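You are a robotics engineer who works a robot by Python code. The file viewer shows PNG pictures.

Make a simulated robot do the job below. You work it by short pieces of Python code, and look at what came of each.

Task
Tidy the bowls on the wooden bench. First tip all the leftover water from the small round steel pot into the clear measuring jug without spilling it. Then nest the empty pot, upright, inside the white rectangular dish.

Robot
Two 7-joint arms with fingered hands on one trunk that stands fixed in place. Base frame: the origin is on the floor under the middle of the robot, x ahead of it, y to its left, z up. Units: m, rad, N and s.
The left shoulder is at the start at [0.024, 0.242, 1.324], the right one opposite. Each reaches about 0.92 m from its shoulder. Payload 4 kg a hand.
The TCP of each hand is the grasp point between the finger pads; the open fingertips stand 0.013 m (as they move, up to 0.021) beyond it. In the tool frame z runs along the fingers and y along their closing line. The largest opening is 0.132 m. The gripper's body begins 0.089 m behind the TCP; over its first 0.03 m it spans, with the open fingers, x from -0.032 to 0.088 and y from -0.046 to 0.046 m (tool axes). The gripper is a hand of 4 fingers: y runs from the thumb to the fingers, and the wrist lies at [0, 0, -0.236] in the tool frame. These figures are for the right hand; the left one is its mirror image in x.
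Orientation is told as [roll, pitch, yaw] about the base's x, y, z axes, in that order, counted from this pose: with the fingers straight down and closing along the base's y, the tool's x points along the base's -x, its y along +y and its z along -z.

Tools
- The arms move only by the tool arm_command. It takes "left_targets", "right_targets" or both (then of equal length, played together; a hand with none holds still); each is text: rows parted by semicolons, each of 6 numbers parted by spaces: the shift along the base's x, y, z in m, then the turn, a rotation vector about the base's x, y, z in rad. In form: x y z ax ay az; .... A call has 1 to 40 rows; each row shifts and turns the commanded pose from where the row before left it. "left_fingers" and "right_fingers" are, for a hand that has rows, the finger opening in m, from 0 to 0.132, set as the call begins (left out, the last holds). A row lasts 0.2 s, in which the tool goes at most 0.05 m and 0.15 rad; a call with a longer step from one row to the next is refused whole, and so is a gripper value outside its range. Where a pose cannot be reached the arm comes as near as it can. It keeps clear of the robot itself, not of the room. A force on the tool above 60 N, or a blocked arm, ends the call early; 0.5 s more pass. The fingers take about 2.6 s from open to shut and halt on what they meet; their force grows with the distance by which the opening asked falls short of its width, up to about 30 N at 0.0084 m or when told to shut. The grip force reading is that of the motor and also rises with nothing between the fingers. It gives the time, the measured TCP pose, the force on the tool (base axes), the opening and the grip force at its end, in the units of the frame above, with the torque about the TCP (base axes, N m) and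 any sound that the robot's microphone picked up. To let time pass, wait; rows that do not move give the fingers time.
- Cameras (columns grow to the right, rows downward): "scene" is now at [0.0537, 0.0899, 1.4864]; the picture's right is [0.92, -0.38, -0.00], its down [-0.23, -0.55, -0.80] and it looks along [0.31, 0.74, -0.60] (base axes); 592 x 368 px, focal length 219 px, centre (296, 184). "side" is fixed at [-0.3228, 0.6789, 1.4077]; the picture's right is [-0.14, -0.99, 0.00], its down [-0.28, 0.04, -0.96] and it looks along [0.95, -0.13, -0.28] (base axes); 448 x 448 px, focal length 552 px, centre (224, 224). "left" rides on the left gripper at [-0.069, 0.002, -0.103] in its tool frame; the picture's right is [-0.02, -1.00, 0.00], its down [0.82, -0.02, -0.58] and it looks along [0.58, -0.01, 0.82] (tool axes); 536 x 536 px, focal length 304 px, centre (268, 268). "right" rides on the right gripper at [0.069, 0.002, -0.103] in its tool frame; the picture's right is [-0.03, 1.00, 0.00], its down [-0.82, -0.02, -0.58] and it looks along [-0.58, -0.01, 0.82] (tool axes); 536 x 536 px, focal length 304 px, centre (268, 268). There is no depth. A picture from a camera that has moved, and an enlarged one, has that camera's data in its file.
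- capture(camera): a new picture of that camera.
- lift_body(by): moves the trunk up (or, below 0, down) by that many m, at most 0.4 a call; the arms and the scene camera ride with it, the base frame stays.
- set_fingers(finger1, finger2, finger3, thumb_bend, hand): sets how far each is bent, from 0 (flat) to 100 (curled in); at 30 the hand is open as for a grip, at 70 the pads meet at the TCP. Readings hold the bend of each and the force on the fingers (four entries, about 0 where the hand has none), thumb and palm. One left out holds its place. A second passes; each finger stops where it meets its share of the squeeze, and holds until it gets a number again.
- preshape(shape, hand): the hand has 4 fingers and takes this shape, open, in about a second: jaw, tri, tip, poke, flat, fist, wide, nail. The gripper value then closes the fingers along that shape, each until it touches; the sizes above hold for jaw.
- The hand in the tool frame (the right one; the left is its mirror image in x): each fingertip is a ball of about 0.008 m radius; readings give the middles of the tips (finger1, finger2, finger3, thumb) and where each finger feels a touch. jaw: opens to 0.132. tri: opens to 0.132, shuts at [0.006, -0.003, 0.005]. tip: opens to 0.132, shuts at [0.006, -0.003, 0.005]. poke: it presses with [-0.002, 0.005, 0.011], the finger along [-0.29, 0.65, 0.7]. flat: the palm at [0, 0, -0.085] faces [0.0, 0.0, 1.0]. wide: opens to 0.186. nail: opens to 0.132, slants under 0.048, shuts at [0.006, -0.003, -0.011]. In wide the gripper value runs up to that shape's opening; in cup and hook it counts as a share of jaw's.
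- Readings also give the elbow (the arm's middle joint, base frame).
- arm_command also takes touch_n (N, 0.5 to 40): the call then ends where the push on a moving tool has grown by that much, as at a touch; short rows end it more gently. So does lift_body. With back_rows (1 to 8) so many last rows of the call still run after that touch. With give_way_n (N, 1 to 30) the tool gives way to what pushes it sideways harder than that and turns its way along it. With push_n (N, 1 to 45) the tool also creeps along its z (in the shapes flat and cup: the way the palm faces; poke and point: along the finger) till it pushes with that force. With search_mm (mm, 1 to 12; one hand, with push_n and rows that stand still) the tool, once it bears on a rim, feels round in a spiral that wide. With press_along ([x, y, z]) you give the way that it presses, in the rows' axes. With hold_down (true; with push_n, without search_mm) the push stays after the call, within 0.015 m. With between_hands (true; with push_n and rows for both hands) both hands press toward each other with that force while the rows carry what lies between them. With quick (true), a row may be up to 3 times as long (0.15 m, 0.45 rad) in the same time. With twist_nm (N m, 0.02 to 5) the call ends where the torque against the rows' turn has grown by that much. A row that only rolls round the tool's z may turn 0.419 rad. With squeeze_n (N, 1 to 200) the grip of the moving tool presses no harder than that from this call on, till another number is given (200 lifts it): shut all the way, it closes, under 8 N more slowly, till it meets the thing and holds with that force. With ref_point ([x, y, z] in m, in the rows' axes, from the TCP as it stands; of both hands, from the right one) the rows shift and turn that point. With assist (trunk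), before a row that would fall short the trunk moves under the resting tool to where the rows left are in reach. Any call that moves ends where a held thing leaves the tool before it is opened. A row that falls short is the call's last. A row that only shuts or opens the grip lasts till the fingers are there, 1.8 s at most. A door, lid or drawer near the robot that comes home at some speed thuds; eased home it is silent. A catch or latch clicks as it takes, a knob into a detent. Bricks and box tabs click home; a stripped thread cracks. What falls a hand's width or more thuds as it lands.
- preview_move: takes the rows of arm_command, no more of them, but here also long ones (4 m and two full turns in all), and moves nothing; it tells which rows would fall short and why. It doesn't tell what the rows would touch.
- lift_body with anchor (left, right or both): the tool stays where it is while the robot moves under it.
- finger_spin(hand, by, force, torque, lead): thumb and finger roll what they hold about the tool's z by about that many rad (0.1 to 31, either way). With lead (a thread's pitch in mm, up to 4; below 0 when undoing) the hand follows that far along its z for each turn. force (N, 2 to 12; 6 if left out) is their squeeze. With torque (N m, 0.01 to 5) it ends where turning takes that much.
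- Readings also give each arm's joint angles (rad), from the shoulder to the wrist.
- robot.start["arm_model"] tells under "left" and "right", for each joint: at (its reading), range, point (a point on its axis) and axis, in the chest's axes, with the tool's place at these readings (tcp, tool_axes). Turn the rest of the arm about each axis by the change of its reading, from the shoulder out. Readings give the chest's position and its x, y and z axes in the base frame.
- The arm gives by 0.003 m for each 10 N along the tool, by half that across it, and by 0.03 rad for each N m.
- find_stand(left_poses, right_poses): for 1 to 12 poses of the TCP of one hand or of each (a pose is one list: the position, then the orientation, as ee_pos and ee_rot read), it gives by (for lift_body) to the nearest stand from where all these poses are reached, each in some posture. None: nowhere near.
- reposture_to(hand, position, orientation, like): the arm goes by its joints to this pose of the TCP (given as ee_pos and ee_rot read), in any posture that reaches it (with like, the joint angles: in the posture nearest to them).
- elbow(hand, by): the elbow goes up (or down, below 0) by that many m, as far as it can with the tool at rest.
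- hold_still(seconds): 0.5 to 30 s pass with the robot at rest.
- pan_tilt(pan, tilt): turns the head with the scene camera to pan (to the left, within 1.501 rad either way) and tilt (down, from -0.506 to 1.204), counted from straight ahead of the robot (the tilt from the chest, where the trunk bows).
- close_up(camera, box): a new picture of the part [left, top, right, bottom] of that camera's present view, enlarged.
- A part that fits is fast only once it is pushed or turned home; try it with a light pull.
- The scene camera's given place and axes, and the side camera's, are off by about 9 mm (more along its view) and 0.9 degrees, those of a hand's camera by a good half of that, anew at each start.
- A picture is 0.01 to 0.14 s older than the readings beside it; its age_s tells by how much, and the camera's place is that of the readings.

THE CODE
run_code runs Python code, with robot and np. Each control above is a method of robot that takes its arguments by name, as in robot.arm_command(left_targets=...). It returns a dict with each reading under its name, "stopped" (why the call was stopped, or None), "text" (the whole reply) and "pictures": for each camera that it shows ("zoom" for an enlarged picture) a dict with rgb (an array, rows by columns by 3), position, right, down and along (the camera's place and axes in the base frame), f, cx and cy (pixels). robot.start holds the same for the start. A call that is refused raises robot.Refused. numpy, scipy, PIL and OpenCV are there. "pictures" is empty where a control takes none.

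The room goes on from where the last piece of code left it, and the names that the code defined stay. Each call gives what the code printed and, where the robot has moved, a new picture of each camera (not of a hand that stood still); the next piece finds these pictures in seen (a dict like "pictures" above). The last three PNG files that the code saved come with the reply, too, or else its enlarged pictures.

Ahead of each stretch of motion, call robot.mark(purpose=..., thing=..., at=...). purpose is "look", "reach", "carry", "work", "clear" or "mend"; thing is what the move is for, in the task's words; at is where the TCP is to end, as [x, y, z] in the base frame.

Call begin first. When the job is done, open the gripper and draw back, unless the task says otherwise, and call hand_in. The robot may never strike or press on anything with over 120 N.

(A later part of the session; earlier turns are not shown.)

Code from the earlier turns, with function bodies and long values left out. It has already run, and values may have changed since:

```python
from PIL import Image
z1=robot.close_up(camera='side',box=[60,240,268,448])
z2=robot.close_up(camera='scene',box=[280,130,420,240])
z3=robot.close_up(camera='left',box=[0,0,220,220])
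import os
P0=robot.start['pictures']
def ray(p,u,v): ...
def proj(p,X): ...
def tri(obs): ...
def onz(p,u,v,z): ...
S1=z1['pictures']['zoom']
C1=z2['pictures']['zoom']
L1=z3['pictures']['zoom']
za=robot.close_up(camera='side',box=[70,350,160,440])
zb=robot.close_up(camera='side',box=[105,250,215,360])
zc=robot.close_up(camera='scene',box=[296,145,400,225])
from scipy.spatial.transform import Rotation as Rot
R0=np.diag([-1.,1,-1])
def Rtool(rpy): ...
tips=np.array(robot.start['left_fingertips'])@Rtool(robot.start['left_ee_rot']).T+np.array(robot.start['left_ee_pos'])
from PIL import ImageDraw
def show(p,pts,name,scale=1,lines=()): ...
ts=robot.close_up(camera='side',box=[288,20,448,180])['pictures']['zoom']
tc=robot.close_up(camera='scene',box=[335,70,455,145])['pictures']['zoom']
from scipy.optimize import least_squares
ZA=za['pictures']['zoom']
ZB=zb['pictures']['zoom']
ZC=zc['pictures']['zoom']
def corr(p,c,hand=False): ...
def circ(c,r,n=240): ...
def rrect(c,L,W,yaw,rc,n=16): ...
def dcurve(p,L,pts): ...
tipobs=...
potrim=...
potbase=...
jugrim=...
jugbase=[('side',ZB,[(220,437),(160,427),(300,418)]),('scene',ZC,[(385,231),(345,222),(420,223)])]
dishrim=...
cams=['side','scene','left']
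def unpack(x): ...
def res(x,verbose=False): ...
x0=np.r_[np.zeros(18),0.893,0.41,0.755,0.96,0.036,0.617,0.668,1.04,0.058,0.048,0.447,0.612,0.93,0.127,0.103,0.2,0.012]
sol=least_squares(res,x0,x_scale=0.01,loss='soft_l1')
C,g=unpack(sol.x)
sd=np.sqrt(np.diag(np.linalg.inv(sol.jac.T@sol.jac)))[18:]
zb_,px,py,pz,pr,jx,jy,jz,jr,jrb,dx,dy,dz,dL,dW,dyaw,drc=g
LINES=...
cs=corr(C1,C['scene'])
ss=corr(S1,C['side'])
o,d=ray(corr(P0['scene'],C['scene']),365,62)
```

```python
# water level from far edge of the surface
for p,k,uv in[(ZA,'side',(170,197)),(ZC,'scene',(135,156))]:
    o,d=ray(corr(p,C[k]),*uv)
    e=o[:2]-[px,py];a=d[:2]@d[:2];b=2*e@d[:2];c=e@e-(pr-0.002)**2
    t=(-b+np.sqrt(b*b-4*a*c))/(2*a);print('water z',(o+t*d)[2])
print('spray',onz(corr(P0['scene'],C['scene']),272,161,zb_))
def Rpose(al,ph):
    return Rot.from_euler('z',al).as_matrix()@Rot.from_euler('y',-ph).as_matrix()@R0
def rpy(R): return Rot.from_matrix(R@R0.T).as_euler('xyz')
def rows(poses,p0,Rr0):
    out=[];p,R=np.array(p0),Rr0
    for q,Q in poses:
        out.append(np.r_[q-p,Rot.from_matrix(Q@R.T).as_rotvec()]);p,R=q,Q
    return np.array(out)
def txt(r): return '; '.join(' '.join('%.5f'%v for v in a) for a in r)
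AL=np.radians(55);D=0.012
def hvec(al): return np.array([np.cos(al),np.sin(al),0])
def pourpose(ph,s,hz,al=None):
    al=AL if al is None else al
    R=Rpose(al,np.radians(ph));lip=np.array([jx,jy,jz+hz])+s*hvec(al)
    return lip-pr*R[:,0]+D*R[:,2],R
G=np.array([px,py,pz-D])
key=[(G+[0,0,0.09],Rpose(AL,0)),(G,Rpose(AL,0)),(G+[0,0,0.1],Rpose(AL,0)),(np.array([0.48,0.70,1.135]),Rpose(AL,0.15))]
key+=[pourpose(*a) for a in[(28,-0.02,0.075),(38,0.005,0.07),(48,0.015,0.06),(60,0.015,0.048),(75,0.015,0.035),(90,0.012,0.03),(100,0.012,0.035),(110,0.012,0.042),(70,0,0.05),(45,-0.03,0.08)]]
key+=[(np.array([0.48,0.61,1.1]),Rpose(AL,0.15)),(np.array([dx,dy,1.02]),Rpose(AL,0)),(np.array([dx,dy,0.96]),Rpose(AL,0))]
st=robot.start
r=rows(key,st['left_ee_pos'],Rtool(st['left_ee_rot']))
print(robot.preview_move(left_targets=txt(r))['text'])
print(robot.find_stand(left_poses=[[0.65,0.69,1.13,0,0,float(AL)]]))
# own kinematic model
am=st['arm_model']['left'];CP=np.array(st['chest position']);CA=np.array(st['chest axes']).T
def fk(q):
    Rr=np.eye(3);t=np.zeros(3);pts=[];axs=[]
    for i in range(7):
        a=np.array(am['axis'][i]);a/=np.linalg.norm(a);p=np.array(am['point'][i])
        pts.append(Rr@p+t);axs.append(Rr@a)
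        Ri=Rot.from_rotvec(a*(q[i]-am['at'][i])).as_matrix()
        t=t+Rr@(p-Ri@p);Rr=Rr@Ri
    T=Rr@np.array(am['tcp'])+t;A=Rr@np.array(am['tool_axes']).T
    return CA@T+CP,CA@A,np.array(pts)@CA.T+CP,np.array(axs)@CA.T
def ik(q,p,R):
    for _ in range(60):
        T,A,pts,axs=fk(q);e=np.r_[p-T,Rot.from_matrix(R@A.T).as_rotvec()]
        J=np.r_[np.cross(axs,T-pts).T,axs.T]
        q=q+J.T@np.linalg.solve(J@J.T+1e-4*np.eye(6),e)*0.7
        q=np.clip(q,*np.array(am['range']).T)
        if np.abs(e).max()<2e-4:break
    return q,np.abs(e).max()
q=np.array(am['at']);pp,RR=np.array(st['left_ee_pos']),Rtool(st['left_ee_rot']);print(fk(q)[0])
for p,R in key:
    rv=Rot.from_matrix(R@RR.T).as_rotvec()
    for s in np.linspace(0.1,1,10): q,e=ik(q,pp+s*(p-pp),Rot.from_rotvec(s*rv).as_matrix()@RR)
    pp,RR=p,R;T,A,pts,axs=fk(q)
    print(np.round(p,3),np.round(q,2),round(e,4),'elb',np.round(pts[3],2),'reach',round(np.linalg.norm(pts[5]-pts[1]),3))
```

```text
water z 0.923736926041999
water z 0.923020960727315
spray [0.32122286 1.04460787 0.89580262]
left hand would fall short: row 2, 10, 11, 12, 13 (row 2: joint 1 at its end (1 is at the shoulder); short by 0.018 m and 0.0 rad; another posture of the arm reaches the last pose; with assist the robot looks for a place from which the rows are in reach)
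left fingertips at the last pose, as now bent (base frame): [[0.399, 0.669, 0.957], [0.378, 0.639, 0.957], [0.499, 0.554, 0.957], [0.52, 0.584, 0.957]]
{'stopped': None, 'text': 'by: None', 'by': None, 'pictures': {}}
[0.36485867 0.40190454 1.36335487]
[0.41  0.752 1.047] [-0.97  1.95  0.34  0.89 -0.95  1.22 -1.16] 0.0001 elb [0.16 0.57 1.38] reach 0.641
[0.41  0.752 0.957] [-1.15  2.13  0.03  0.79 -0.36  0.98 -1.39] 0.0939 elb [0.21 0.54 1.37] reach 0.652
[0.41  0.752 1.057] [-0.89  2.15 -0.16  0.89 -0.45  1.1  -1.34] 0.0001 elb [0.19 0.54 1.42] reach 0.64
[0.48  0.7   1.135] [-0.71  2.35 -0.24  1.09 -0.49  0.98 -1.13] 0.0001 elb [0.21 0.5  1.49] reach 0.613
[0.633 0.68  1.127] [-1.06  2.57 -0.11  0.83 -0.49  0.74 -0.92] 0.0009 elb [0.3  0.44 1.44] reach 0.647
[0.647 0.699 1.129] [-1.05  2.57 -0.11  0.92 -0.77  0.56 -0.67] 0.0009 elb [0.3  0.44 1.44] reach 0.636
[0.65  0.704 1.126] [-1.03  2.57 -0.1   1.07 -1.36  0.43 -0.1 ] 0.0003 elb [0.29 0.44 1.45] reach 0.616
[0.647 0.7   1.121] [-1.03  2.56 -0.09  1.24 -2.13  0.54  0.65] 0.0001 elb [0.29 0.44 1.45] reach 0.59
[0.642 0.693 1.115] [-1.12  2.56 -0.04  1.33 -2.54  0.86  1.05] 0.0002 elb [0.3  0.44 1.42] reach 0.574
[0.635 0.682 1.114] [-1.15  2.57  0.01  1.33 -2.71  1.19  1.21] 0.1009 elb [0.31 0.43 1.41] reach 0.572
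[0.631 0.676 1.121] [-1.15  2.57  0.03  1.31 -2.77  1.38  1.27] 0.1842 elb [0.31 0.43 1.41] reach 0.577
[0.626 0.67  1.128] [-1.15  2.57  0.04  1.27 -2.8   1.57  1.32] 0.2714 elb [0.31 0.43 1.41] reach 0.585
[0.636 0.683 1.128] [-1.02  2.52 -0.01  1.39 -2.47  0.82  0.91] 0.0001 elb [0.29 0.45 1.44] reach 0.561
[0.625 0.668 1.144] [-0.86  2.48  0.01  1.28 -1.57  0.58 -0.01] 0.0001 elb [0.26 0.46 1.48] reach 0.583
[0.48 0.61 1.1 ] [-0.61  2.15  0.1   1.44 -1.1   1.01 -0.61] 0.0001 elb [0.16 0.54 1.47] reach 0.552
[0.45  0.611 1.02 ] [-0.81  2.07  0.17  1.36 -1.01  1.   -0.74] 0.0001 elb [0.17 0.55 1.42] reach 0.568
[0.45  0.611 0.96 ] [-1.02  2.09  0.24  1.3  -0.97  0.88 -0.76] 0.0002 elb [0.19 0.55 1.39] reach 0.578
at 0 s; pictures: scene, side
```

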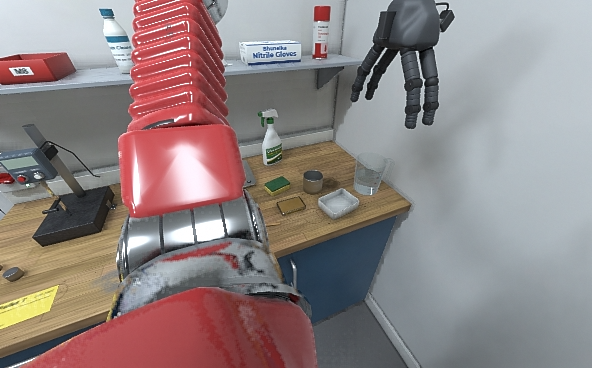

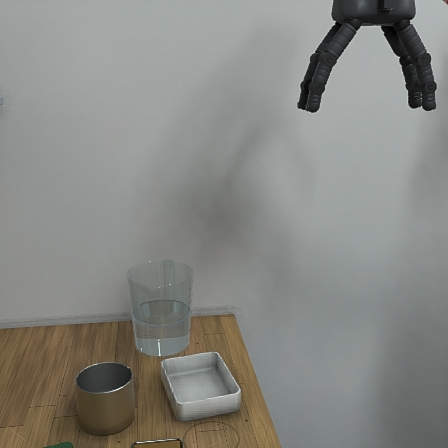

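```python
def mkkey(al):
    key=[(G+[0,0,0.09],Rpose(al,0)),(G,Rpose(al,0)),(G+[0,0,0.1],Rpose(al,0)),(np.array([0.48,0.70,1.135]),Rpose(al,0.15))]
    key+=[pourpose(*a,al=al) for a in[(28,-0.02,0.075),(38,0.005,0.07),(48,0.015,0.06),(60,0.015,0.048),(75,0.015,0.035),(90,0.012,0.03),(100,0.012,0.035),(110,0.012,0.042),(70,0,0.05),(45,-0.03,0.08)]]
    key+=[(np.array([0.48,0.61,1.1]),Rpose(al,0.15)),(np.array([dx,dy,1.02]),Rpose(al,0)),(np.array([dx,dy,0.96]),Rpose(al,0))]
    return key
def ik(q,p,R):
    lo,hi=np.array(am['range']).T
    for _ in range(80):
        T,A,pts,axs=fk(q);e=np.r_[p-T,Rot.from_matrix(R@A.T).as_rotvec()]
        J=np.r_[np.cross(axs,T-pts).T,axs.T]
        dq=J.T@np.linalg.solve(J@J.T+1e-4*np.eye(6),e)*0.7
        m=((q>=hi-1e-6)&(dq>0))|((q<=lo+1e-6)&(dq<0))
        if m.any():
            J[:,m]=0;dq=J.T@np.linalg.solve(J@J.T+1e-4*np.eye(6),e)*0.7
        q=np.clip(q+dq,lo,hi)
        if np.abs(e).max()<2e-4:break
    return q,np.abs(e).max()
def sim(key,q,dzz=0,verbose=True):
    pp,RR=fk(q)[:2]
    for p,R in key:
        p=p+[0,0,dzz]
        rv=Rot.from_matrix(R@RR.T).as_rotvec()
        for s in np.linspace(0.1,1,10): q,e=ik(q,pp+s*(p-pp),Rot.from_rotvec(s*rv).as_matrix()@RR)
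        pp,RR=p,R;T,A,pts,axs=fk(q)
        if verbose:print(np.round(p-[0,0,dzz],3),np.round(q,2),round(e,4),'elb',np.round(pts[3]-[0,0,dzz],2),'reach',round(np.linalg.norm(pts[5]-pts[1]),3))
    return q
for dzz in(0.05,0.1,0.15,0.2,0.25):
    for a in(45,55,65,75):
        k=[(p+[0,0,dzz],R) for p,R in mkkey(np.radians(a))]
        print(dzz,a,robot.preview_move(left_targets=txt(rows(k,st['left_ee_pos'],Rtool(st['left_ee_rot']))))['text'].split('\n')[0][:170])
sim(mkkey(np.radians(60)),np.array(am['at']),0.15)
print('other branch')
q2,e=ik(np.array([1.9,0.9,-2.3,0.9,-0.95,1.2,-1.1]),G+[0,0,0.09],Rpose(np.radians(60),0));print(q2,e)
sim(mkkey(np.radians(60)),q2,0)
```

```text
0.05 45 left hand would fall short: row 10, 11, 12, 13 (row 10: joint 2, 5 at its end (1 is at the shoulder); short by 0.005 m and 0.122 rad; another posture of the arm reaches t
0.05 55 left hand would fall short: row 11, 12, 13 (row 11: joint 1, 2 at its end (1 is at the shoulder); short by 0.003 m and 0.07 rad; another posture of the arm reaches the la
0.05 65 left hand would fall short: row 11, 12, 13 (row 11: joint 1, 2 at its end (1 is at the shoulder); short by 0.008 m and 0.175 rad; another posture of the arm reaches the l
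0.05 75 left hand would fall short: row 10, 11, 12, 13 (row 10: joint 1, 2 at its end (1 is at the shoulder); short by 0.009 m and 0.192 rad; another posture of the arm reaches t
0.1 45 left hand would fall short: row 10, 11, 12, 13 (row 10: joint 2, 5 at its end (1 is at the shoulder); short by 0.003 m and 0.07 rad; another posture of the arm reaches th
0.1 55 every row is in reach
0.1 65 left hand would fall short: row 12 (row 12: joint 1, 2 at its end (1 is at the shoulder); short by 0.004 m and 0.087 rad; another posture of the arm reaches the last pose
0.1 75 left hand would fall short: row 11, 12, 13 (row 11: joint 1, 2 at its end (1 is at the shoulder); short by 0.003 m and 0.087 rad; another posture of the arm reaches the l
0.15 45 left hand would fall short: row 11, 12, 13 (row 11: joint 2, 5 at its end (1 is at the shoulder); short by 0.008 m and 0.192 rad; another posture of the arm reaches the l
0.15 55 every row is in reach
0.15 65 every row is in reach
0.15 75 every row is in reach
0.2 45 left hand would fall short: row 11, 12, 13 (row 11: joint 2, 5 at its end (1 is at the shoulder); short by 0.007 m and 0.157 rad; another posture of the arm reaches the l
0.2 55 every row is in reach
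0.2 65 left hand would fall short: row 5 (row 5: joint 2 at its end (1 is at the shoulder); short by 0.014 m and 0.035 rad; another posture of the arm reaches the last pose; wit
0.2 75 left hand would fall short: row 5, 6 (row 5: joint 2 at its end (1 is at the shoulder); short by 0.047 m and 0.105 rad; another posture of the arm reaches the last pose; 
0.25 45 left hand would fall short: row 5, 11, 12, 13 (row 5: the arm is stretched; short by 0.09 m and 0.192 rad; another posture of the arm reaches the last pose; with assist t
0.25 55 left hand would fall short: row 5, 6 (row 5: the arm is stretched; short by 0.108 m and 0.244 rad; another posture of the arm reaches the last pose; with assist the robot
0.25 65 left hand would fall short: row 5, 6 (row 5: the arm is stretched; short by 0.123 m and 0.279 rad; another posture of the arm reaches the last pose; with assist the robot
0.25 75 left hand would fall short: row 5, 6 (row 5: the arm is stretched; short by 0.149 m and 0.332 rad; another posture of the arm reaches the last pose; with assist the robot
[0.41  0.752 1.047] [-0.65  2.02  0.27  0.82 -1.02  1.52 -1.08] 0.0001 elb [0.15 0.56 1.28] reach 0.649
[0.41  0.752 0.957] [-0.79  1.96  0.28  0.89 -1.    1.34 -1.06] 0.0001 elb [0.15 0.57 1.25] reach 0.64
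[0.41  0.752 1.057] [-0.64  2.03  0.28  0.8  -1.01  1.54 -1.09] 0.0001 elb [0.15 0.55 1.29] reach 0.651
[0.48  0.7   1.135] [-0.59  2.2   0.31  0.87 -1.03  1.5  -0.92] 0.0001 elb [0.17 0.52 1.34] reach 0.643
[0.632 0.681 1.127] [-0.98  2.47  0.41  0.57 -1.02  1.22 -0.83] 0.0001 elb [0.28 0.45 1.31] reach 0.67
[0.643 0.701 1.129] [-0.9   2.46  0.31  0.75 -1.16  1.02 -0.66] 0.0001 elb [0.26 0.46 1.32] reach 0.656
[0.647 0.707 1.126] [-0.81  2.48  0.15  0.98 -1.37  0.83 -0.37] 0.0001 elb [0.25 0.46 1.34] reach 0.629
[0.644 0.702 1.121] [-0.76  2.57 -0.05  1.22 -1.73  0.69  0.14] 0.0001 elb [0.25 0.44 1.37] reach 0.594
[0.64  0.695 1.115] [-0.79  2.57 -0.05  1.39 -2.27  0.86  0.66] 0.0002 elb [0.26 0.44 1.36] reach 0.563
[0.633 0.683 1.114] [-0.89  2.57 -0.03  1.46 -2.56  1.15  0.93] 0.0002 elb [0.28 0.44 1.33] reach 0.548
[0.629 0.677 1.121] [-0.97  2.57 -0.01  1.45 -2.67  1.33  1.02] 0.0001 elb [0.29 0.43 1.31] reach 0.55
[0.626 0.671 1.128] [-1.06  2.57  0.01  1.4  -2.76  1.49  1.07] 0.0001 elb [0.3  0.43 1.29] reach 0.56
[0.634 0.684 1.128] [-0.72  2.47  0.08  1.41 -2.19  0.91  0.45] 0.0001 elb [0.23 0.46 1.36] reach 0.559
[0.625 0.669 1.144] [-0.69  2.41  0.27  1.15 -1.51  0.98 -0.3 ] 0.0001 elb [0.22 0.47 1.36] reach 0.605
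[0.48 0.61 1.1 ] [-0.44  2.15  0.29  1.32 -1.14  1.41 -0.57] 0.0001 elb [0.14 0.53 1.34] reach 0.576
[0.45  0.611 1.02 ] [-0.5   2.03  0.26  1.35 -1.11  1.38 -0.61] 0.0001 elb [0.13 0.55 1.3 ] reach 0.57
[0.45  0.611 0.96 ] [-0.61  2.    0.25  1.38 -1.13  1.26 -0.6 ] 0.0002 elb [0.14 0.56 1.28] reach 0.564
other branch
[ 2.0646022   1.26377312 -2.51853547  0.88624176 -1.14048703  1.29590687
 -1.02928232] 0.00011921323667907213
[0.41  0.752 1.047] [ 2.06  1.26 -2.52  0.89 -1.14  1.3  -1.03] 0.0 elb [0.15 0.57 1.36] reach 0.641
[0.41  0.752 0.957] [ 1.73  1.19 -2.47  0.78 -0.94  1.11 -1.12] 0.0001 elb [0.17 0.56 1.32] reach 0.653
[0.41  0.752 1.057] [ 2.1   1.27 -2.52  0.89 -1.16  1.32 -1.02] 0.0001 elb [0.14 0.57 1.36] reach 0.64
[0.48  0.7   1.135] [ 2.29  1.19 -2.53  1.09 -1.33  1.33 -0.75] 0.0001 elb [0.15 0.56 1.4 ] reach 0.614
[0.632 0.681 1.127] [ 1.96  0.83 -2.48  0.8  -1.35  1.03 -0.59] 0.0001 elb [0.27 0.49 1.4 ] reach 0.651
[0.643 0.701 1.129] [ 1.99  0.83 -2.57  0.89 -1.54  0.89 -0.39] 0.0001 elb [0.26 0.49 1.4 ] reach 0.64
[0.647 0.707 1.126] [ 1.99  0.87 -2.57  1.04 -1.9   0.85 -0.08] 0.0001 elb [0.26 0.5  1.4 ] reach 0.621
[0.644 0.702 1.121] [ 1.97  0.9  -2.57  1.2  -2.31  0.93  0.28] 0.0002 elb [0.25 0.51 1.39] reach 0.596
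[0.64  0.695 1.115] [ 1.86  0.89 -2.57  1.28 -2.69  1.11  0.61] 0.0002 elb [0.26 0.51 1.36] reach 0.582
[0.633 0.683 1.114] [ 1.71  0.78 -2.57  1.19 -2.86  1.3   0.81] 0.0169 elb [0.29 0.48 1.33] reach 0.598
[0.629 0.677 1.121] [ 1.52  0.61 -2.57  0.88 -2.86  1.32  0.88] 0.0495 elb [0.32 0.43 1.28] reach 0.642
[0.626 0.671 1.128] [ 1.08  0.4  -2.54  0.03 -2.86  1.04  0.94] 0.0537 elb [0.3  0.36 1.14] reach 0.681
[0.634 0.684 1.128] [ 1.36  0.47 -1.79  0.03 -2.52  0.61 -0.14] 0.0959 elb [0.34 0.37 1.25] reach 0.681
[0.625 0.669 1.144] [ 1.56  0.51 -1.2   0.03 -2.43  0.94 -0.83] 0.0778 elb [0.35 0.39 1.33] reach 0.681
[0.48 0.61 1.1 ] [ 1.59  0.67 -0.79  0.03 -2.41  1.49 -1.16] 0.0958 elb [0.31 0.44 1.35] reach 0.681
[0.45  0.611 1.02 ] [ 1.41  0.72 -0.58  0.03 -2.45  1.49 -1.23] 0.0803 elb [0.3  0.46 1.3 ] reach 0.681
[0.45  0.611 0.96 ] [ 1.28  0.7  -0.47  0.03 -2.47  1.39 -1.23] 0.0718 elb [0.3  0.46 1.27] reach 0.681
at 0 s; pictures: scene, side
```

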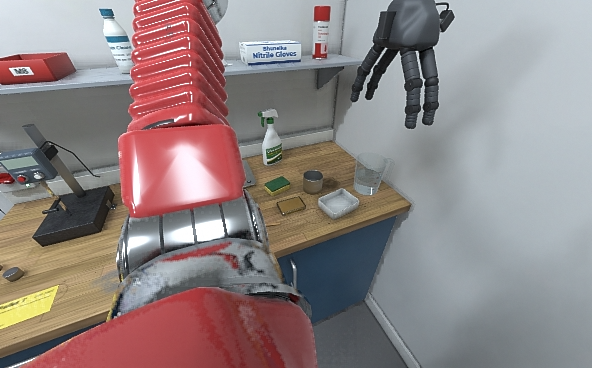

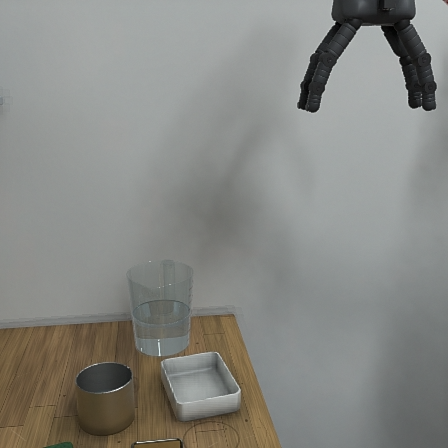

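```python
from scipy.interpolate import CubicSpline, PchipInterpolator
AL=np.radians(62)
def cur(r): return np.array(r['left_ee_pos']),Rtool(r['left_ee_rot'])
def brief(r):
    for k in('stopped','time','left_ee_pos','left_ee_rot','left_ft_force','left_moment','left_finger_gap','left_finger_force','left_finger forces','left_fingertips','left_joint angles','left_elbow','chest position','chest axes'):
        if k in r: print(k,r[k])
    if 'sound' in r['text'].lower() or 'short' in r['text'].lower(): print([l for l in r['text'].split('\n') if 'sound' in l.lower() or 'short' in l.lower()])
def ease(n):
    t=np.linspace(0,1,n+1)[1:];return 0.5*(1-np.cos(np.pi*t))*0.6+0.4*t
robot.mark(purpose='reach',thing='small round steel pot',at=[float(v) for v in G])
r=robot.lift_body(by=-0.15);brief(r)
p0,Rc=cur(r)
print(robot.preview_move(left_targets=txt(rows(mkkey(AL),p0,Rc)))['text'])
```

```text
stopped None
time 2.4
left_ee_pos [0.3651, 0.402, 1.2106]
left_ee_rot [0.0, 0.0, 0.003]
left_ft_force [0.0, -0.1, 0.3]
left_moment [0.01, -0.01, 0.0]
left_finger_gap 0.1319
left_finger_force 0.0
left_finger forces [0.1, 0.0, 0.1, 0.0, 0.0, 0.0]
left_fingertips [[-0.0179, 0.0743, 0.0054], [0.0181, 0.0744, 0.0055], [0.0184, -0.0737, 0.0053], [-0.0176, -0.0739, 0.0044]]
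left_joint angles [0.066, 2.169, 0.407, 1.866, -0.88, 1.714, -1.094]
left_elbow [0.0685, 0.5253, 1.3847]
chest position [0.019, 0.0002, 1.1752]
chest axes [[0.9973, 0.0, -0.074], [0.0, 1.0, 0.0], [0.074, 0.0, 0.9973]]
every row is in reach
left fingertips at the last pose, as now bent (base frame): [[0.393, 0.662, 0.957], [0.376, 0.63, 0.957], [0.507, 0.561, 0.957], [0.524, 0.592, 0.957]]
at 2 s; pictures: scene, right, left, side
```

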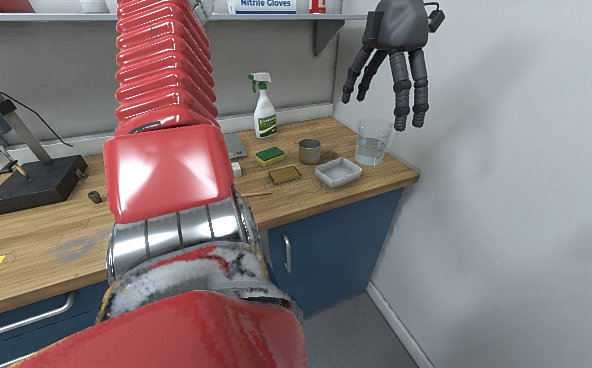

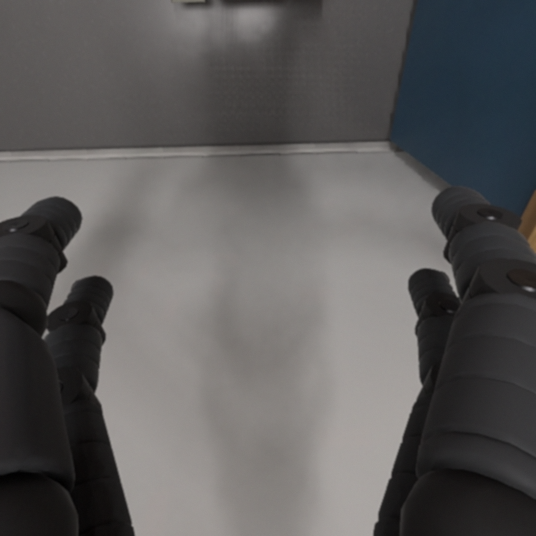

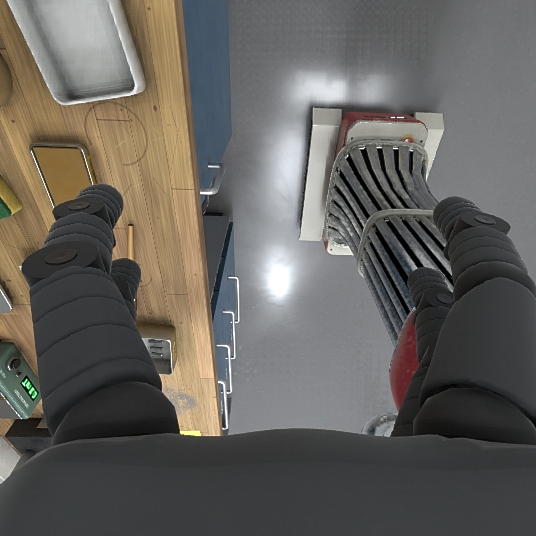

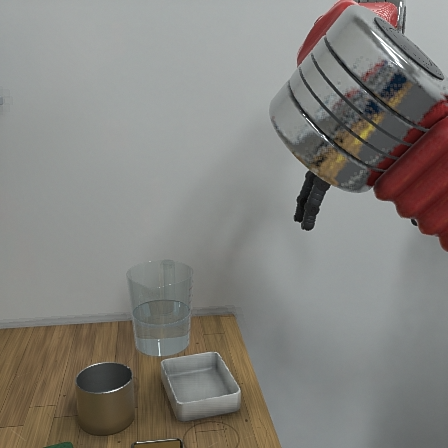

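```python
V1=dict(seen)
def line(p0,Ra,p1,Rb,n,bulge=np.zeros(3)):
    rv=Rot.from_matrix(Rb@Ra.T).as_rotvec()
    return [(p0+s*(p1-p0)+4*s*(1-s)*np.asarray(bulge),Rot.from_rotvec(s*rv).as_matrix()@Ra) for s in ease(n)]
p0,Rc=cur(r)
path=line(p0,Rc,G+[0,0,0.075],Rpose(AL,0),13,[0,0,0.03])
rr=rows(path,p0,Rc);print(np.linalg.norm(rr[:,:3],axis=1).max(),np.linalg.norm(rr[:,3:],axis=1).max())
r=robot.arm_command(left_targets=txt(rr),left_fingers=0.12);brief(r)
V2=r['pictures'] if r['pictures'] else {k:robot.capture(camera=k)['pictures'][k] for k in cams}
print(V2.keys())
V2={k:robot.capture(camera=k)['pictures'][k] for k in cams}
show(corr(V2['left'],C['left']),[],'a.png',2,LINES)
```

```text
0.041103521029045235 0.1112461823309321
stopped None
time 6.1
left_ee_pos [0.4109, 0.7532, 1.0309]
left_ee_rot [0.004, -0.008, 1.08]
left_ft_force [0.1, -0.2, 0.8]
left_moment [-0.03, 0.03, 0.01]
left_finger_gap 0.1184
left_finger_force 0.0
left_finger forces [0.1, 0.0, 0.1, 0.0, 0.1, 0.1]
left_fingertips [[-0.0175, 0.0685, 0.0054], [0.0183, 0.0683, 0.0044], [0.0179, -0.0678, 0.0045], [-0.0186, -0.0676, 0.0045]]
left_joint angles [-0.473, 1.977, 0.188, 0.92, -1.063, 1.484, -1.016]
left_elbow [0.1412, 0.5633, 1.2802]
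chest position [0.0195, 0.0003, 1.175]
chest axes [[0.9972, 0.0, -0.0746], [0.0, 1.0, -0.0001], [0.0746, 0.0001, 0.9972]]
dict_keys(['side', 'scene', 'left'])
at 6 s; pictures: scene, left, side, a.png
```

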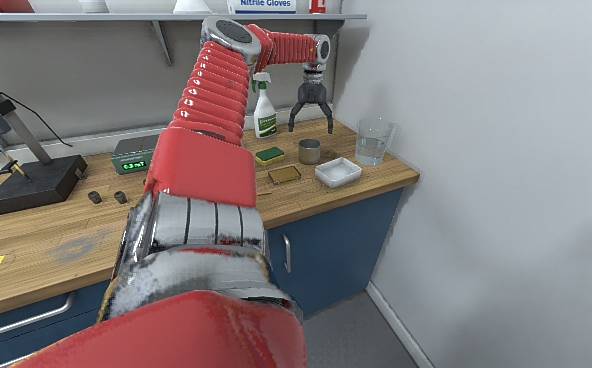

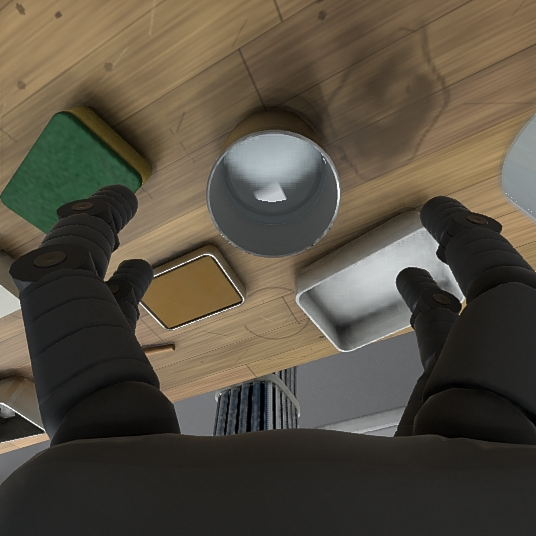

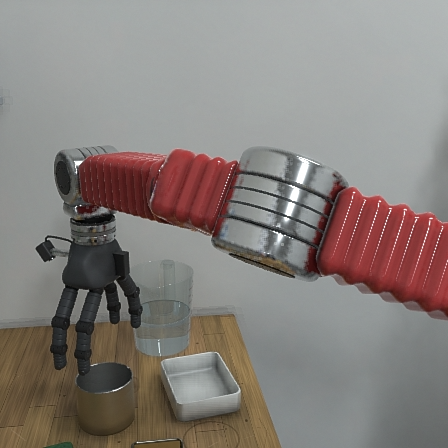

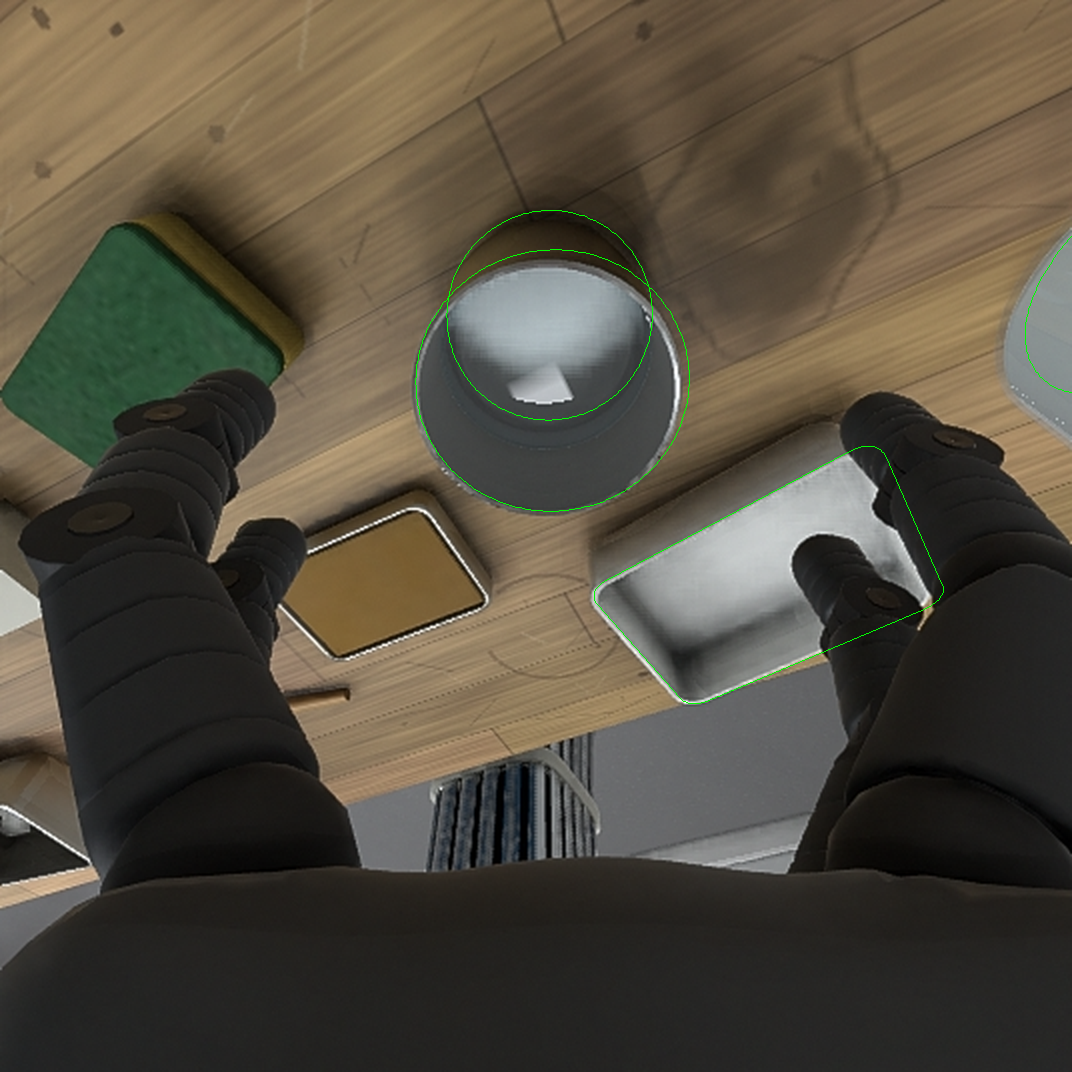

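```python
def tipsW(r): 
    p,R=cur(r);return np.array(r['left_fingertips'])@R.T+p
tips2=tipsW(r)
L2=robot.close_up(camera='left',box=[190,95,370,275])['pictures']['zoom']
S2=robot.close_up(camera='side',box=[40,305,160,425])['pictures']['zoom']
C2=robot.close_up(camera='scene',box=[280,108,400,192])['pictures']['zoom']
print(proj(corr(S2,C['side']),tips2)*2,proj(corr(C2,C['scene']),tips2)*2)
show(L2,[],'a.png',2);show(corr(S2,C['side']),tips2,'b.png',2);show(corr(C2,C['scene']),tips2,'c.png',2,LINES)
```

```text
[[158.8713166  434.28068812]
 [333.12549891 466.96555678]
 [711.37873991 132.87423125]
 [553.90694107 104.56824348]] [[170.84944174 156.73968267]
 [161.84342056 189.86686363]
 [504.45563346 204.41903118]
 [501.18864082 167.37479258]]
at 6 s; pictures: a.png, b.png, c.png
```

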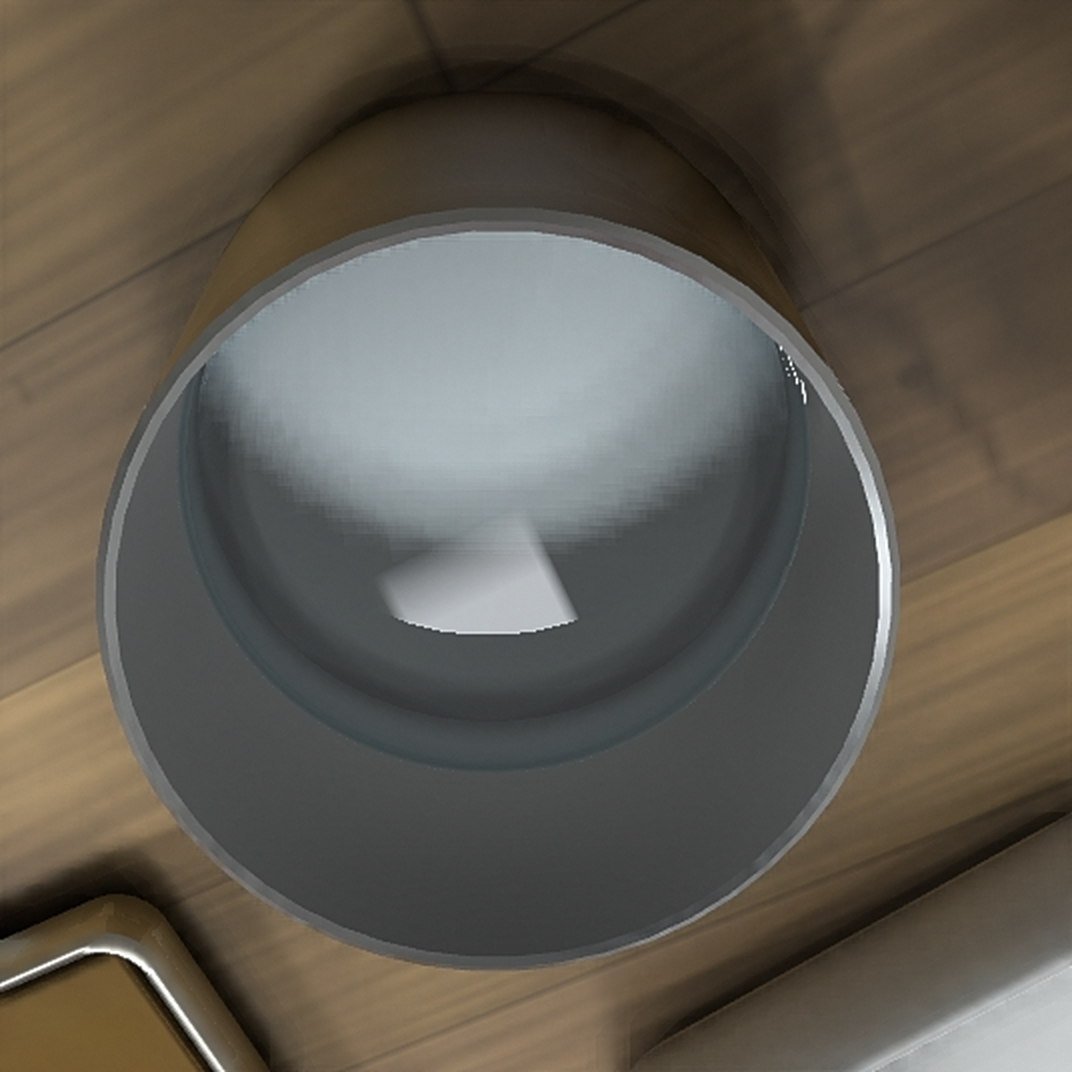

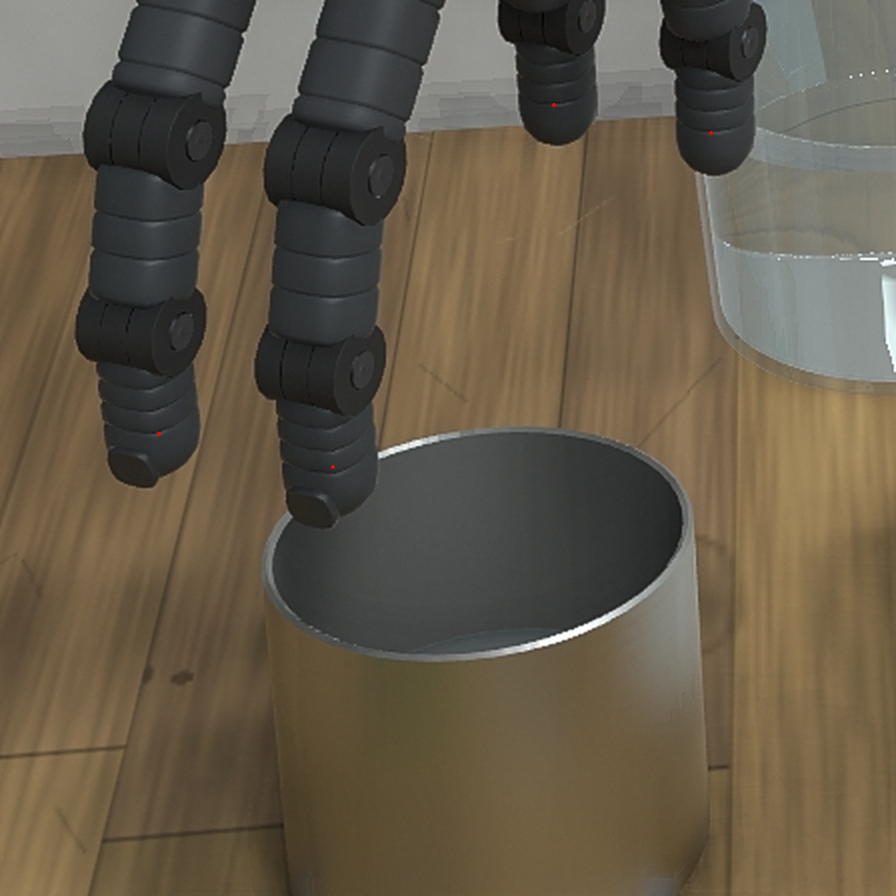

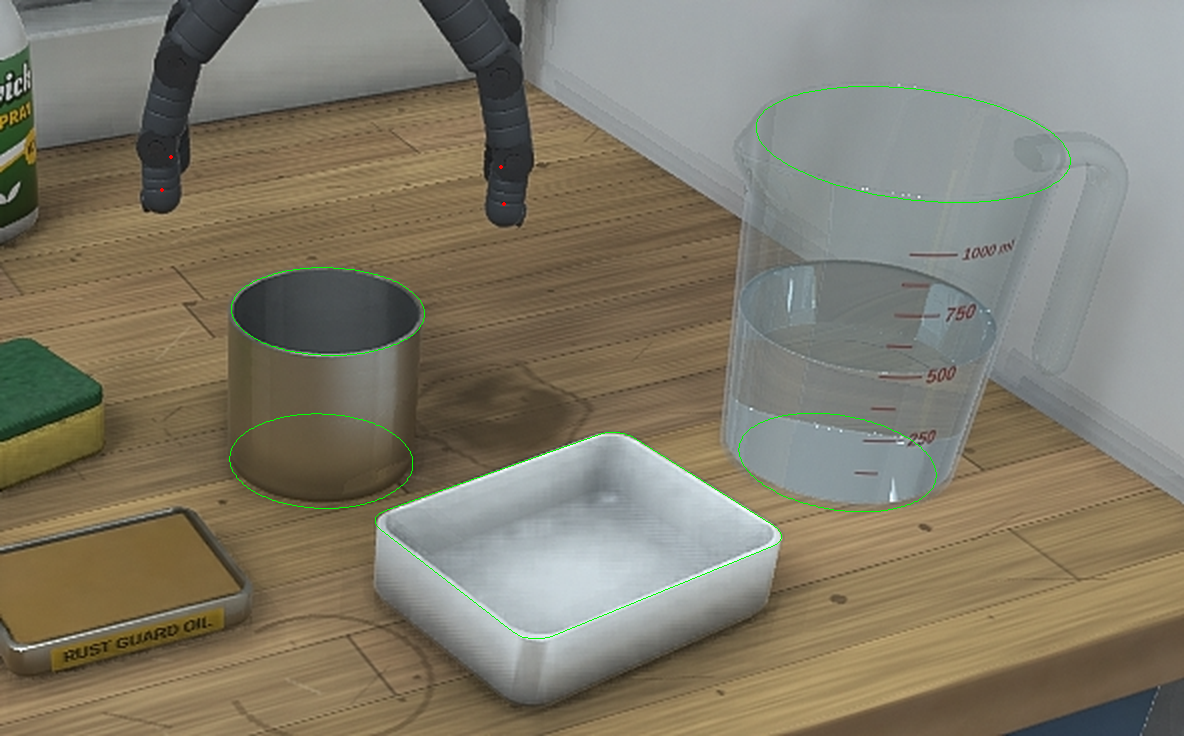

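```python
def half(l): return [(u/2,v/2) for u,v in l]
tipobs=[('side',ts,tips,[(1,141,481),(2,786,473),(3,708,460)],2.0),('scene',tc,tips,[(1,192,281),(0,335,261),(2,740,525),(3,911,490)],2.5),('left',P0['left'],tips,[(0,203,410),(3,910,435),(1,248,550),(2,850,570)],3.5),
 ('side',S2,tips2,[(0,154,437),(1,331,477),(2,716,136),(3,558,106)],2.0),('scene',C2,tips2,[(1,161,194),(2,505,208)],1.0)]
potrim=[('side',ZA,[(27,150),(313,122),(187,61),(150,216)]),('scene',ZC,[(90,139),(182,139),(136,115),(135,165)]),('left',L1,[(127,193),(8,70),(85,242),(30,223)]),
 ('left',L2,half([(97,600),(901,590),(500,207),(500,969)])),('side',S2,half([(262,565),(694,520),(525,427),(445,661)])),('scene',C2,half([(229,310),(422,313),(325,268),(325,357)]))]
potbase+=[('left',L2,half([(500,93)])),('scene',C2,half([(320,502)]))]
jugrim[1]=('scene',ZC,[(385,33),(440,43),(430,110),(460,100),(482,80)])
jugrim+=[('scene',C2,half([(860,85),(960,203),(1069,160),(865,190),(1000,110)]))]
dishrim+=[('left',V2['left'],half([(592,598),(640,655),(690,704),(760,676),(700,532),(800,479),(926,604)])),('scene',C2,half([(375,520),(490,474),(612,432),(700,483),(782,537),(660,592),(537,640),(450,580)]))]
def res(x,verbose=False):
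    C,g=unpack(x);r=[]
    for k in cams:
        s=0.55 if k=='left' else 1
        r+=list(C[k]/(np.array([.005,.005,.008,.009,.009,.009])*s))
    def add(n,v):
        r.extend(v)
        if verbose: print(n,np.round(v,1))
    for k,p,tp,o,sg in tipobs:
        q=corr(p,C[k]); add('tip'+k,np.concatenate([(proj(q,tp[i])-np.array([u,v])/2)/sg for i,u,v in o]))
    zb_,px,py,pz,pr,jx,jy,jz,jr,jrb,dx,dy,dz,dL,dW,dyaw,drc=g
    for k,p,o in potrim: add('potrim'+k,dcurve(corr(p,C[k]),circ([px,py,pz],pr),o)/1.2)
    for k,p,o in potbase: add('potbase'+k,dcurve(corr(p,C[k]),circ([px,py,zb_+0.003],pr-0.002),o)/4)
    for k,p,o in jugrim: add('jugrim'+k,dcurve(corr(p,C[k]),circ([jx,jy,jz],jr),o)/2.5)
    for k,p,o in dishrim: add('dish'+k,dcurve(corr(p,C[k]),rrect(np.array([dx,dy,dz]),dL,dW,dyaw,drc),o)/1.2)
    r.append((jrb-0.05)/0.001)
    return np.array(r)
sol=least_squares(res,sol.x,x_scale=0.01,loss='soft_l1');res(sol.x,True)
C,g=unpack(sol.x);print(C)
sd=np.sqrt(np.diag(np.linalg.inv(sol.jac.T@sol.jac)))[18:]
for n,a,b in zip('zb px py pz pr jx jy jz jr jrb dx dy dz dL dW dyaw drc'.split(),g,sd): print(n,round(a,4),round(b,4))
zb_,px,py,pz,pr,jx,jy,jz,jr,jrb,dx,dy,dz,dL,dW,dyaw,drc=g
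LINES=[circ([px,py,pz],pr),circ([px,py,zb_],pr),circ([jx,jy,jz],jr),circ([jx,jy,zb_],jrb),rrect(np.array([dx,dy,dz]),dL,dW,dyaw,drc)]
show(corr(V2['left'],C['left']),[],'a.png',2,LINES)
```

```text
tipside [-0.3  0.5 -0.1  0.   0.6 -0.7]
tipscene [ 0.8  0.1  0.2  0.2 -0.1  0.3 -0.8 -0.2]
tipleft [ 0.5  0.6 -1.1  0.6 -0.  -0.  -0.8 -0.3]
tipside [ 0.8  0.3  0.1 -1.5 -1.2 -0.1 -1.1  0.3]
tipscene [ 0.5 -0.2 -0.1 -0.6]
potrimside [-0.2  0.2  0.2  0.2]
potrimscene [-0.   1.5  0.2 -1.4]
potrimleft [-0.5  0.7 -0.2 -0.1]
potrimleft [-0.1 -0.4 -0.5 -0.2]
potrimside [0.7 0.4 0.1 0.5]
potrimscene [ 0.2 -0.3  0.1  0.5]
potbaseside [-0.4  0.2  0.3]
potbasescene [-0.6 -0.6 -0.3]
potbaseleft [0.  0.5 0.5]
potbaseleft [0.9]
potbasescene [-0.1]
jugrimside [-0.4 -0.1  0.6  0.6 -0.6  0.4]
jugrimscene [ 0.5 -0.   1.4 -0.7  0.1]
jugrimscene [ 0.2  0.3  0.1 -0.4 -0.6]
dishside [ 0.2  1.3  1.  -0.2 -0.6 -0.4  0.6  0.3 -0.   0.1 -0.   0.3]
dishscene [-0.   0.1  0.1 -0.5 -0.7  0.   1.  -0.7 -1.  -0.7  0.1  1.1]
dishleft [-0.2  0.1 -0.2  0.3  0.3  0.5]
dishleft [-0.7 -0.6  0.1 -0.3 -0.5 -0.4 -0.8]
dishscene [-0.2 -0.4 -0.  -1.   0.4  0.5  0.5 -1. ]
{'side': array([-0.00125429, -0.00636864,  0.0126909 , -0.00256055,  0.00326128,
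        0.00322009]), 'scene': array([-0.00124261, -0.00146184,  0.00083437, -0.00323399,  0.00507021,
        0.00427968]), 'left': array([-0.00379103,  0.00221872, -0.00993892, -0.00930887,  0.00305428,
       -0.00892915])}
zb 0.8964 0.001
px 0.4084 0.0007
py 0.7516 0.0005
pz 0.9705 0.0006
pr 0.0406 0.0002
jx 0.6196 0.0025
jy 0.6624 0.0012
jz 1.0447 0.0013
jr 0.06 0.0007
jrb 0.05 0.001
dx 0.4491 0.001
dy 0.6112 0.0006
dz 0.935 0.0007
dL 0.1294 0.0012
dW 0.0984 0.0007
dyaw 0.1667 0.0067
drc 0.009 0.0017
at 6 s; pictures: a.png
```

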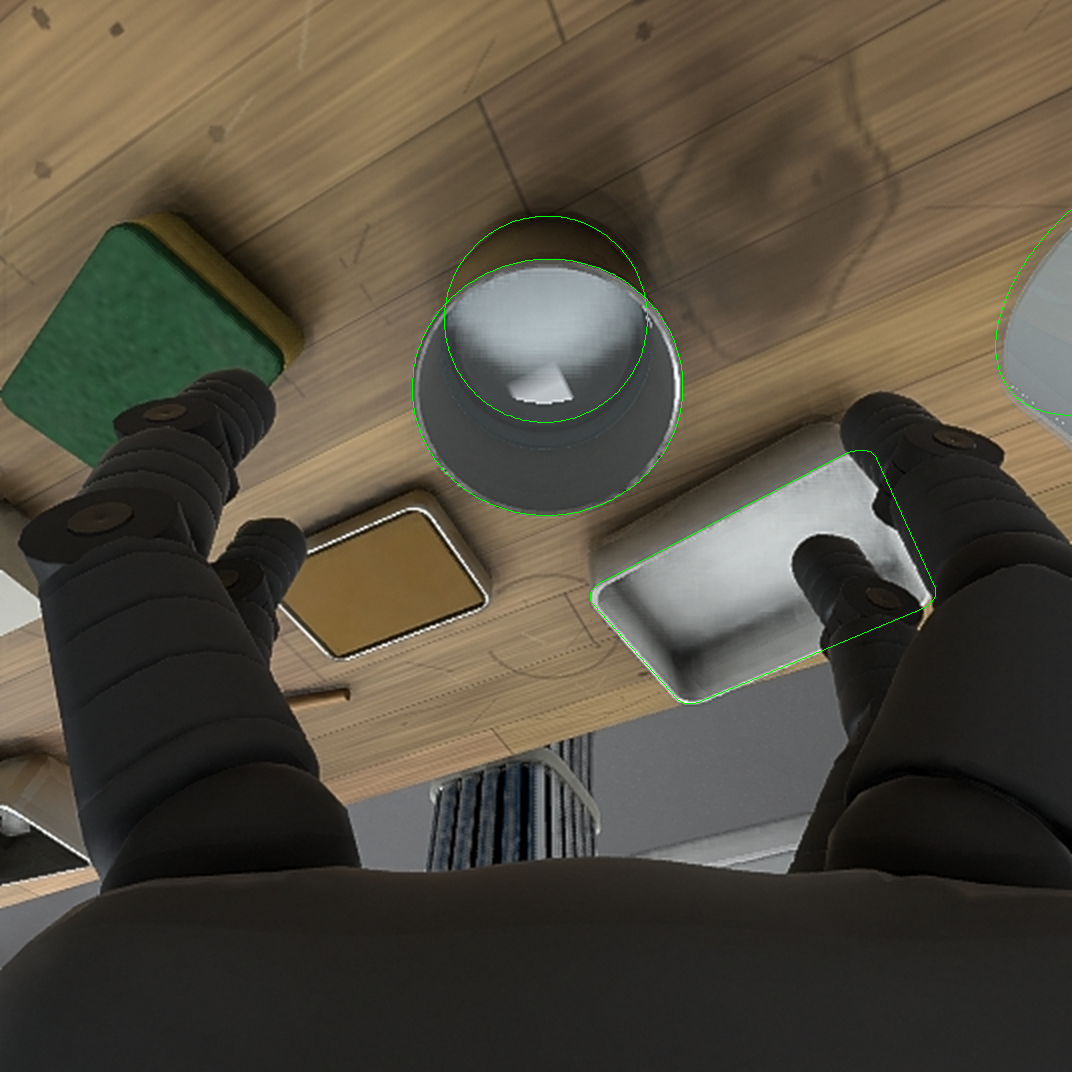

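```python
D=0.014
G=np.array([px,py,pz-D])
robot.mark(purpose='reach',thing='small round steel pot',at=[float(v) for v in G])
p0,Rc=cur(r)
r=robot.arm_command(left_targets=txt(rows(line(p0,Rc,G,Rpose(AL,0),5),p0,Rc)));brief(r)
if r['stopped'] is None and np.linalg.norm(cur(r)[0]-G)<0.004:
    r=robot.arm_command(left_targets='0 0 0 0 0 0',left_fingers=0.0,squeeze_n=25);print(r['text'])
```

```text
stopped None
time 7.6
left_ee_pos [0.4065, 0.7516, 0.9594]
left_ee_rot [-0.004, 0.006, 1.078]
left_ft_force [0.2, 0.1, 0.6]
left_moment [0.01, -0.04, 0.01]
left_finger_gap 0.1184
left_finger_force 0.1
left_finger forces [0.0, 0.0, 0.0, 0.0, 0.1, 0.0]
left_fingertips [[-0.0175, 0.0685, 0.0054], [0.0183, 0.0683, 0.0044], [0.0179, -0.0678, 0.0045], [-0.0186, -0.0676, 0.0045]]
left_joint angles [-0.569, 1.916, 0.185, 0.979, -1.052, 1.346, -1.002]
left_elbow [0.1403, 0.5739, 1.2531]
chest position [0.0194, 0.0003, 1.175]
chest axes [[0.9972, 0.0, -0.0745], [0.0, 1.0, -0.0001], [0.0745, 0.0001, 0.9972]]
time: 10.6
left_ee_pos: [0.4067, 0.7516, 0.9594]
left_ee_rot: [-0.004, 0.006, 1.076]
left_ft_force: [0.3, -0.3, 0.2]
left_mean force: [-0.03, -0.04, -0.04]
left_moment: [0.03, 0.02, -0.01]
left_finger_gap: 0.0651
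left_finger_force: 25.1
left_shape: jaw
left_bend: [50.0, 51.0, 50.0, 50.0]
left_finger forces: [22.4, 23.6, 20.8, 0.0, 23.7, 0.0]
left_fingertips: [[-0.0175, 0.0417, 0.0048], [0.0176, 0.0394, 0.0049], [0.0176, -0.0402, 0.0047], [-0.0186, -0.0409, 0.0053]]
left_touch: [[-0.016, 0.0365, 0.0054], [0.0172, 0.0356, 0.0044], [0.0158, -0.0357, 0.0045], [-0.0165, -0.0357, 0.0054]]
left_joint angles: [-0.569, 1.916, 0.185, 0.981, -1.054, 1.346, -1.002]
left_elbow: [0.1403, 0.5739, 1.2531]
right_ee_pos: [0.4699, 0.0488, 1.2614]
right_ee_rot: [0.0, 0.003, 0.0]
right_ft_force: [0.0, 0.3, 0.3]
right_mean force: [-0.17, 0.08, -0.09]
right_moment: [0.0, 0.03, 0.0]
right_finger_gap: 0.1318
right_finger_force: 0.0
right_shape: jaw
right_bend: [30.0, 30.0, 30.0, 30.0]
right_finger forces: [0.1, 0.0, 0.1, 0.0, 0.0, 0.0]
right_fingertips: [[0.0183, 0.0742, 0.0058], [-0.0177, 0.074, 0.0045], [-0.0174, -0.0743, 0.0052], [0.0176, -0.0742, 0.005]]
right_joint angles: [2.145, 0.012, -1.311, 1.103, 1.936, -2.009, -0.332]
right_elbow: [0.3451, -0.2185, 1.3518]
left joints allow a turn about the tool's z of: [1.92, -4.712]
trunk travel left (down, up): [-0.4, 0.355]
chest position: [0.0198, -0.0004, 1.1748]
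chest axes: [[0.9972, 0.0, -0.0747], [0.0, 1.0, -0.0001], [0.0747, 0.0001, 0.9972]]
head pan, tilt: [1.176, 0.641]
at 11 s; pictures: scene, left, side
```

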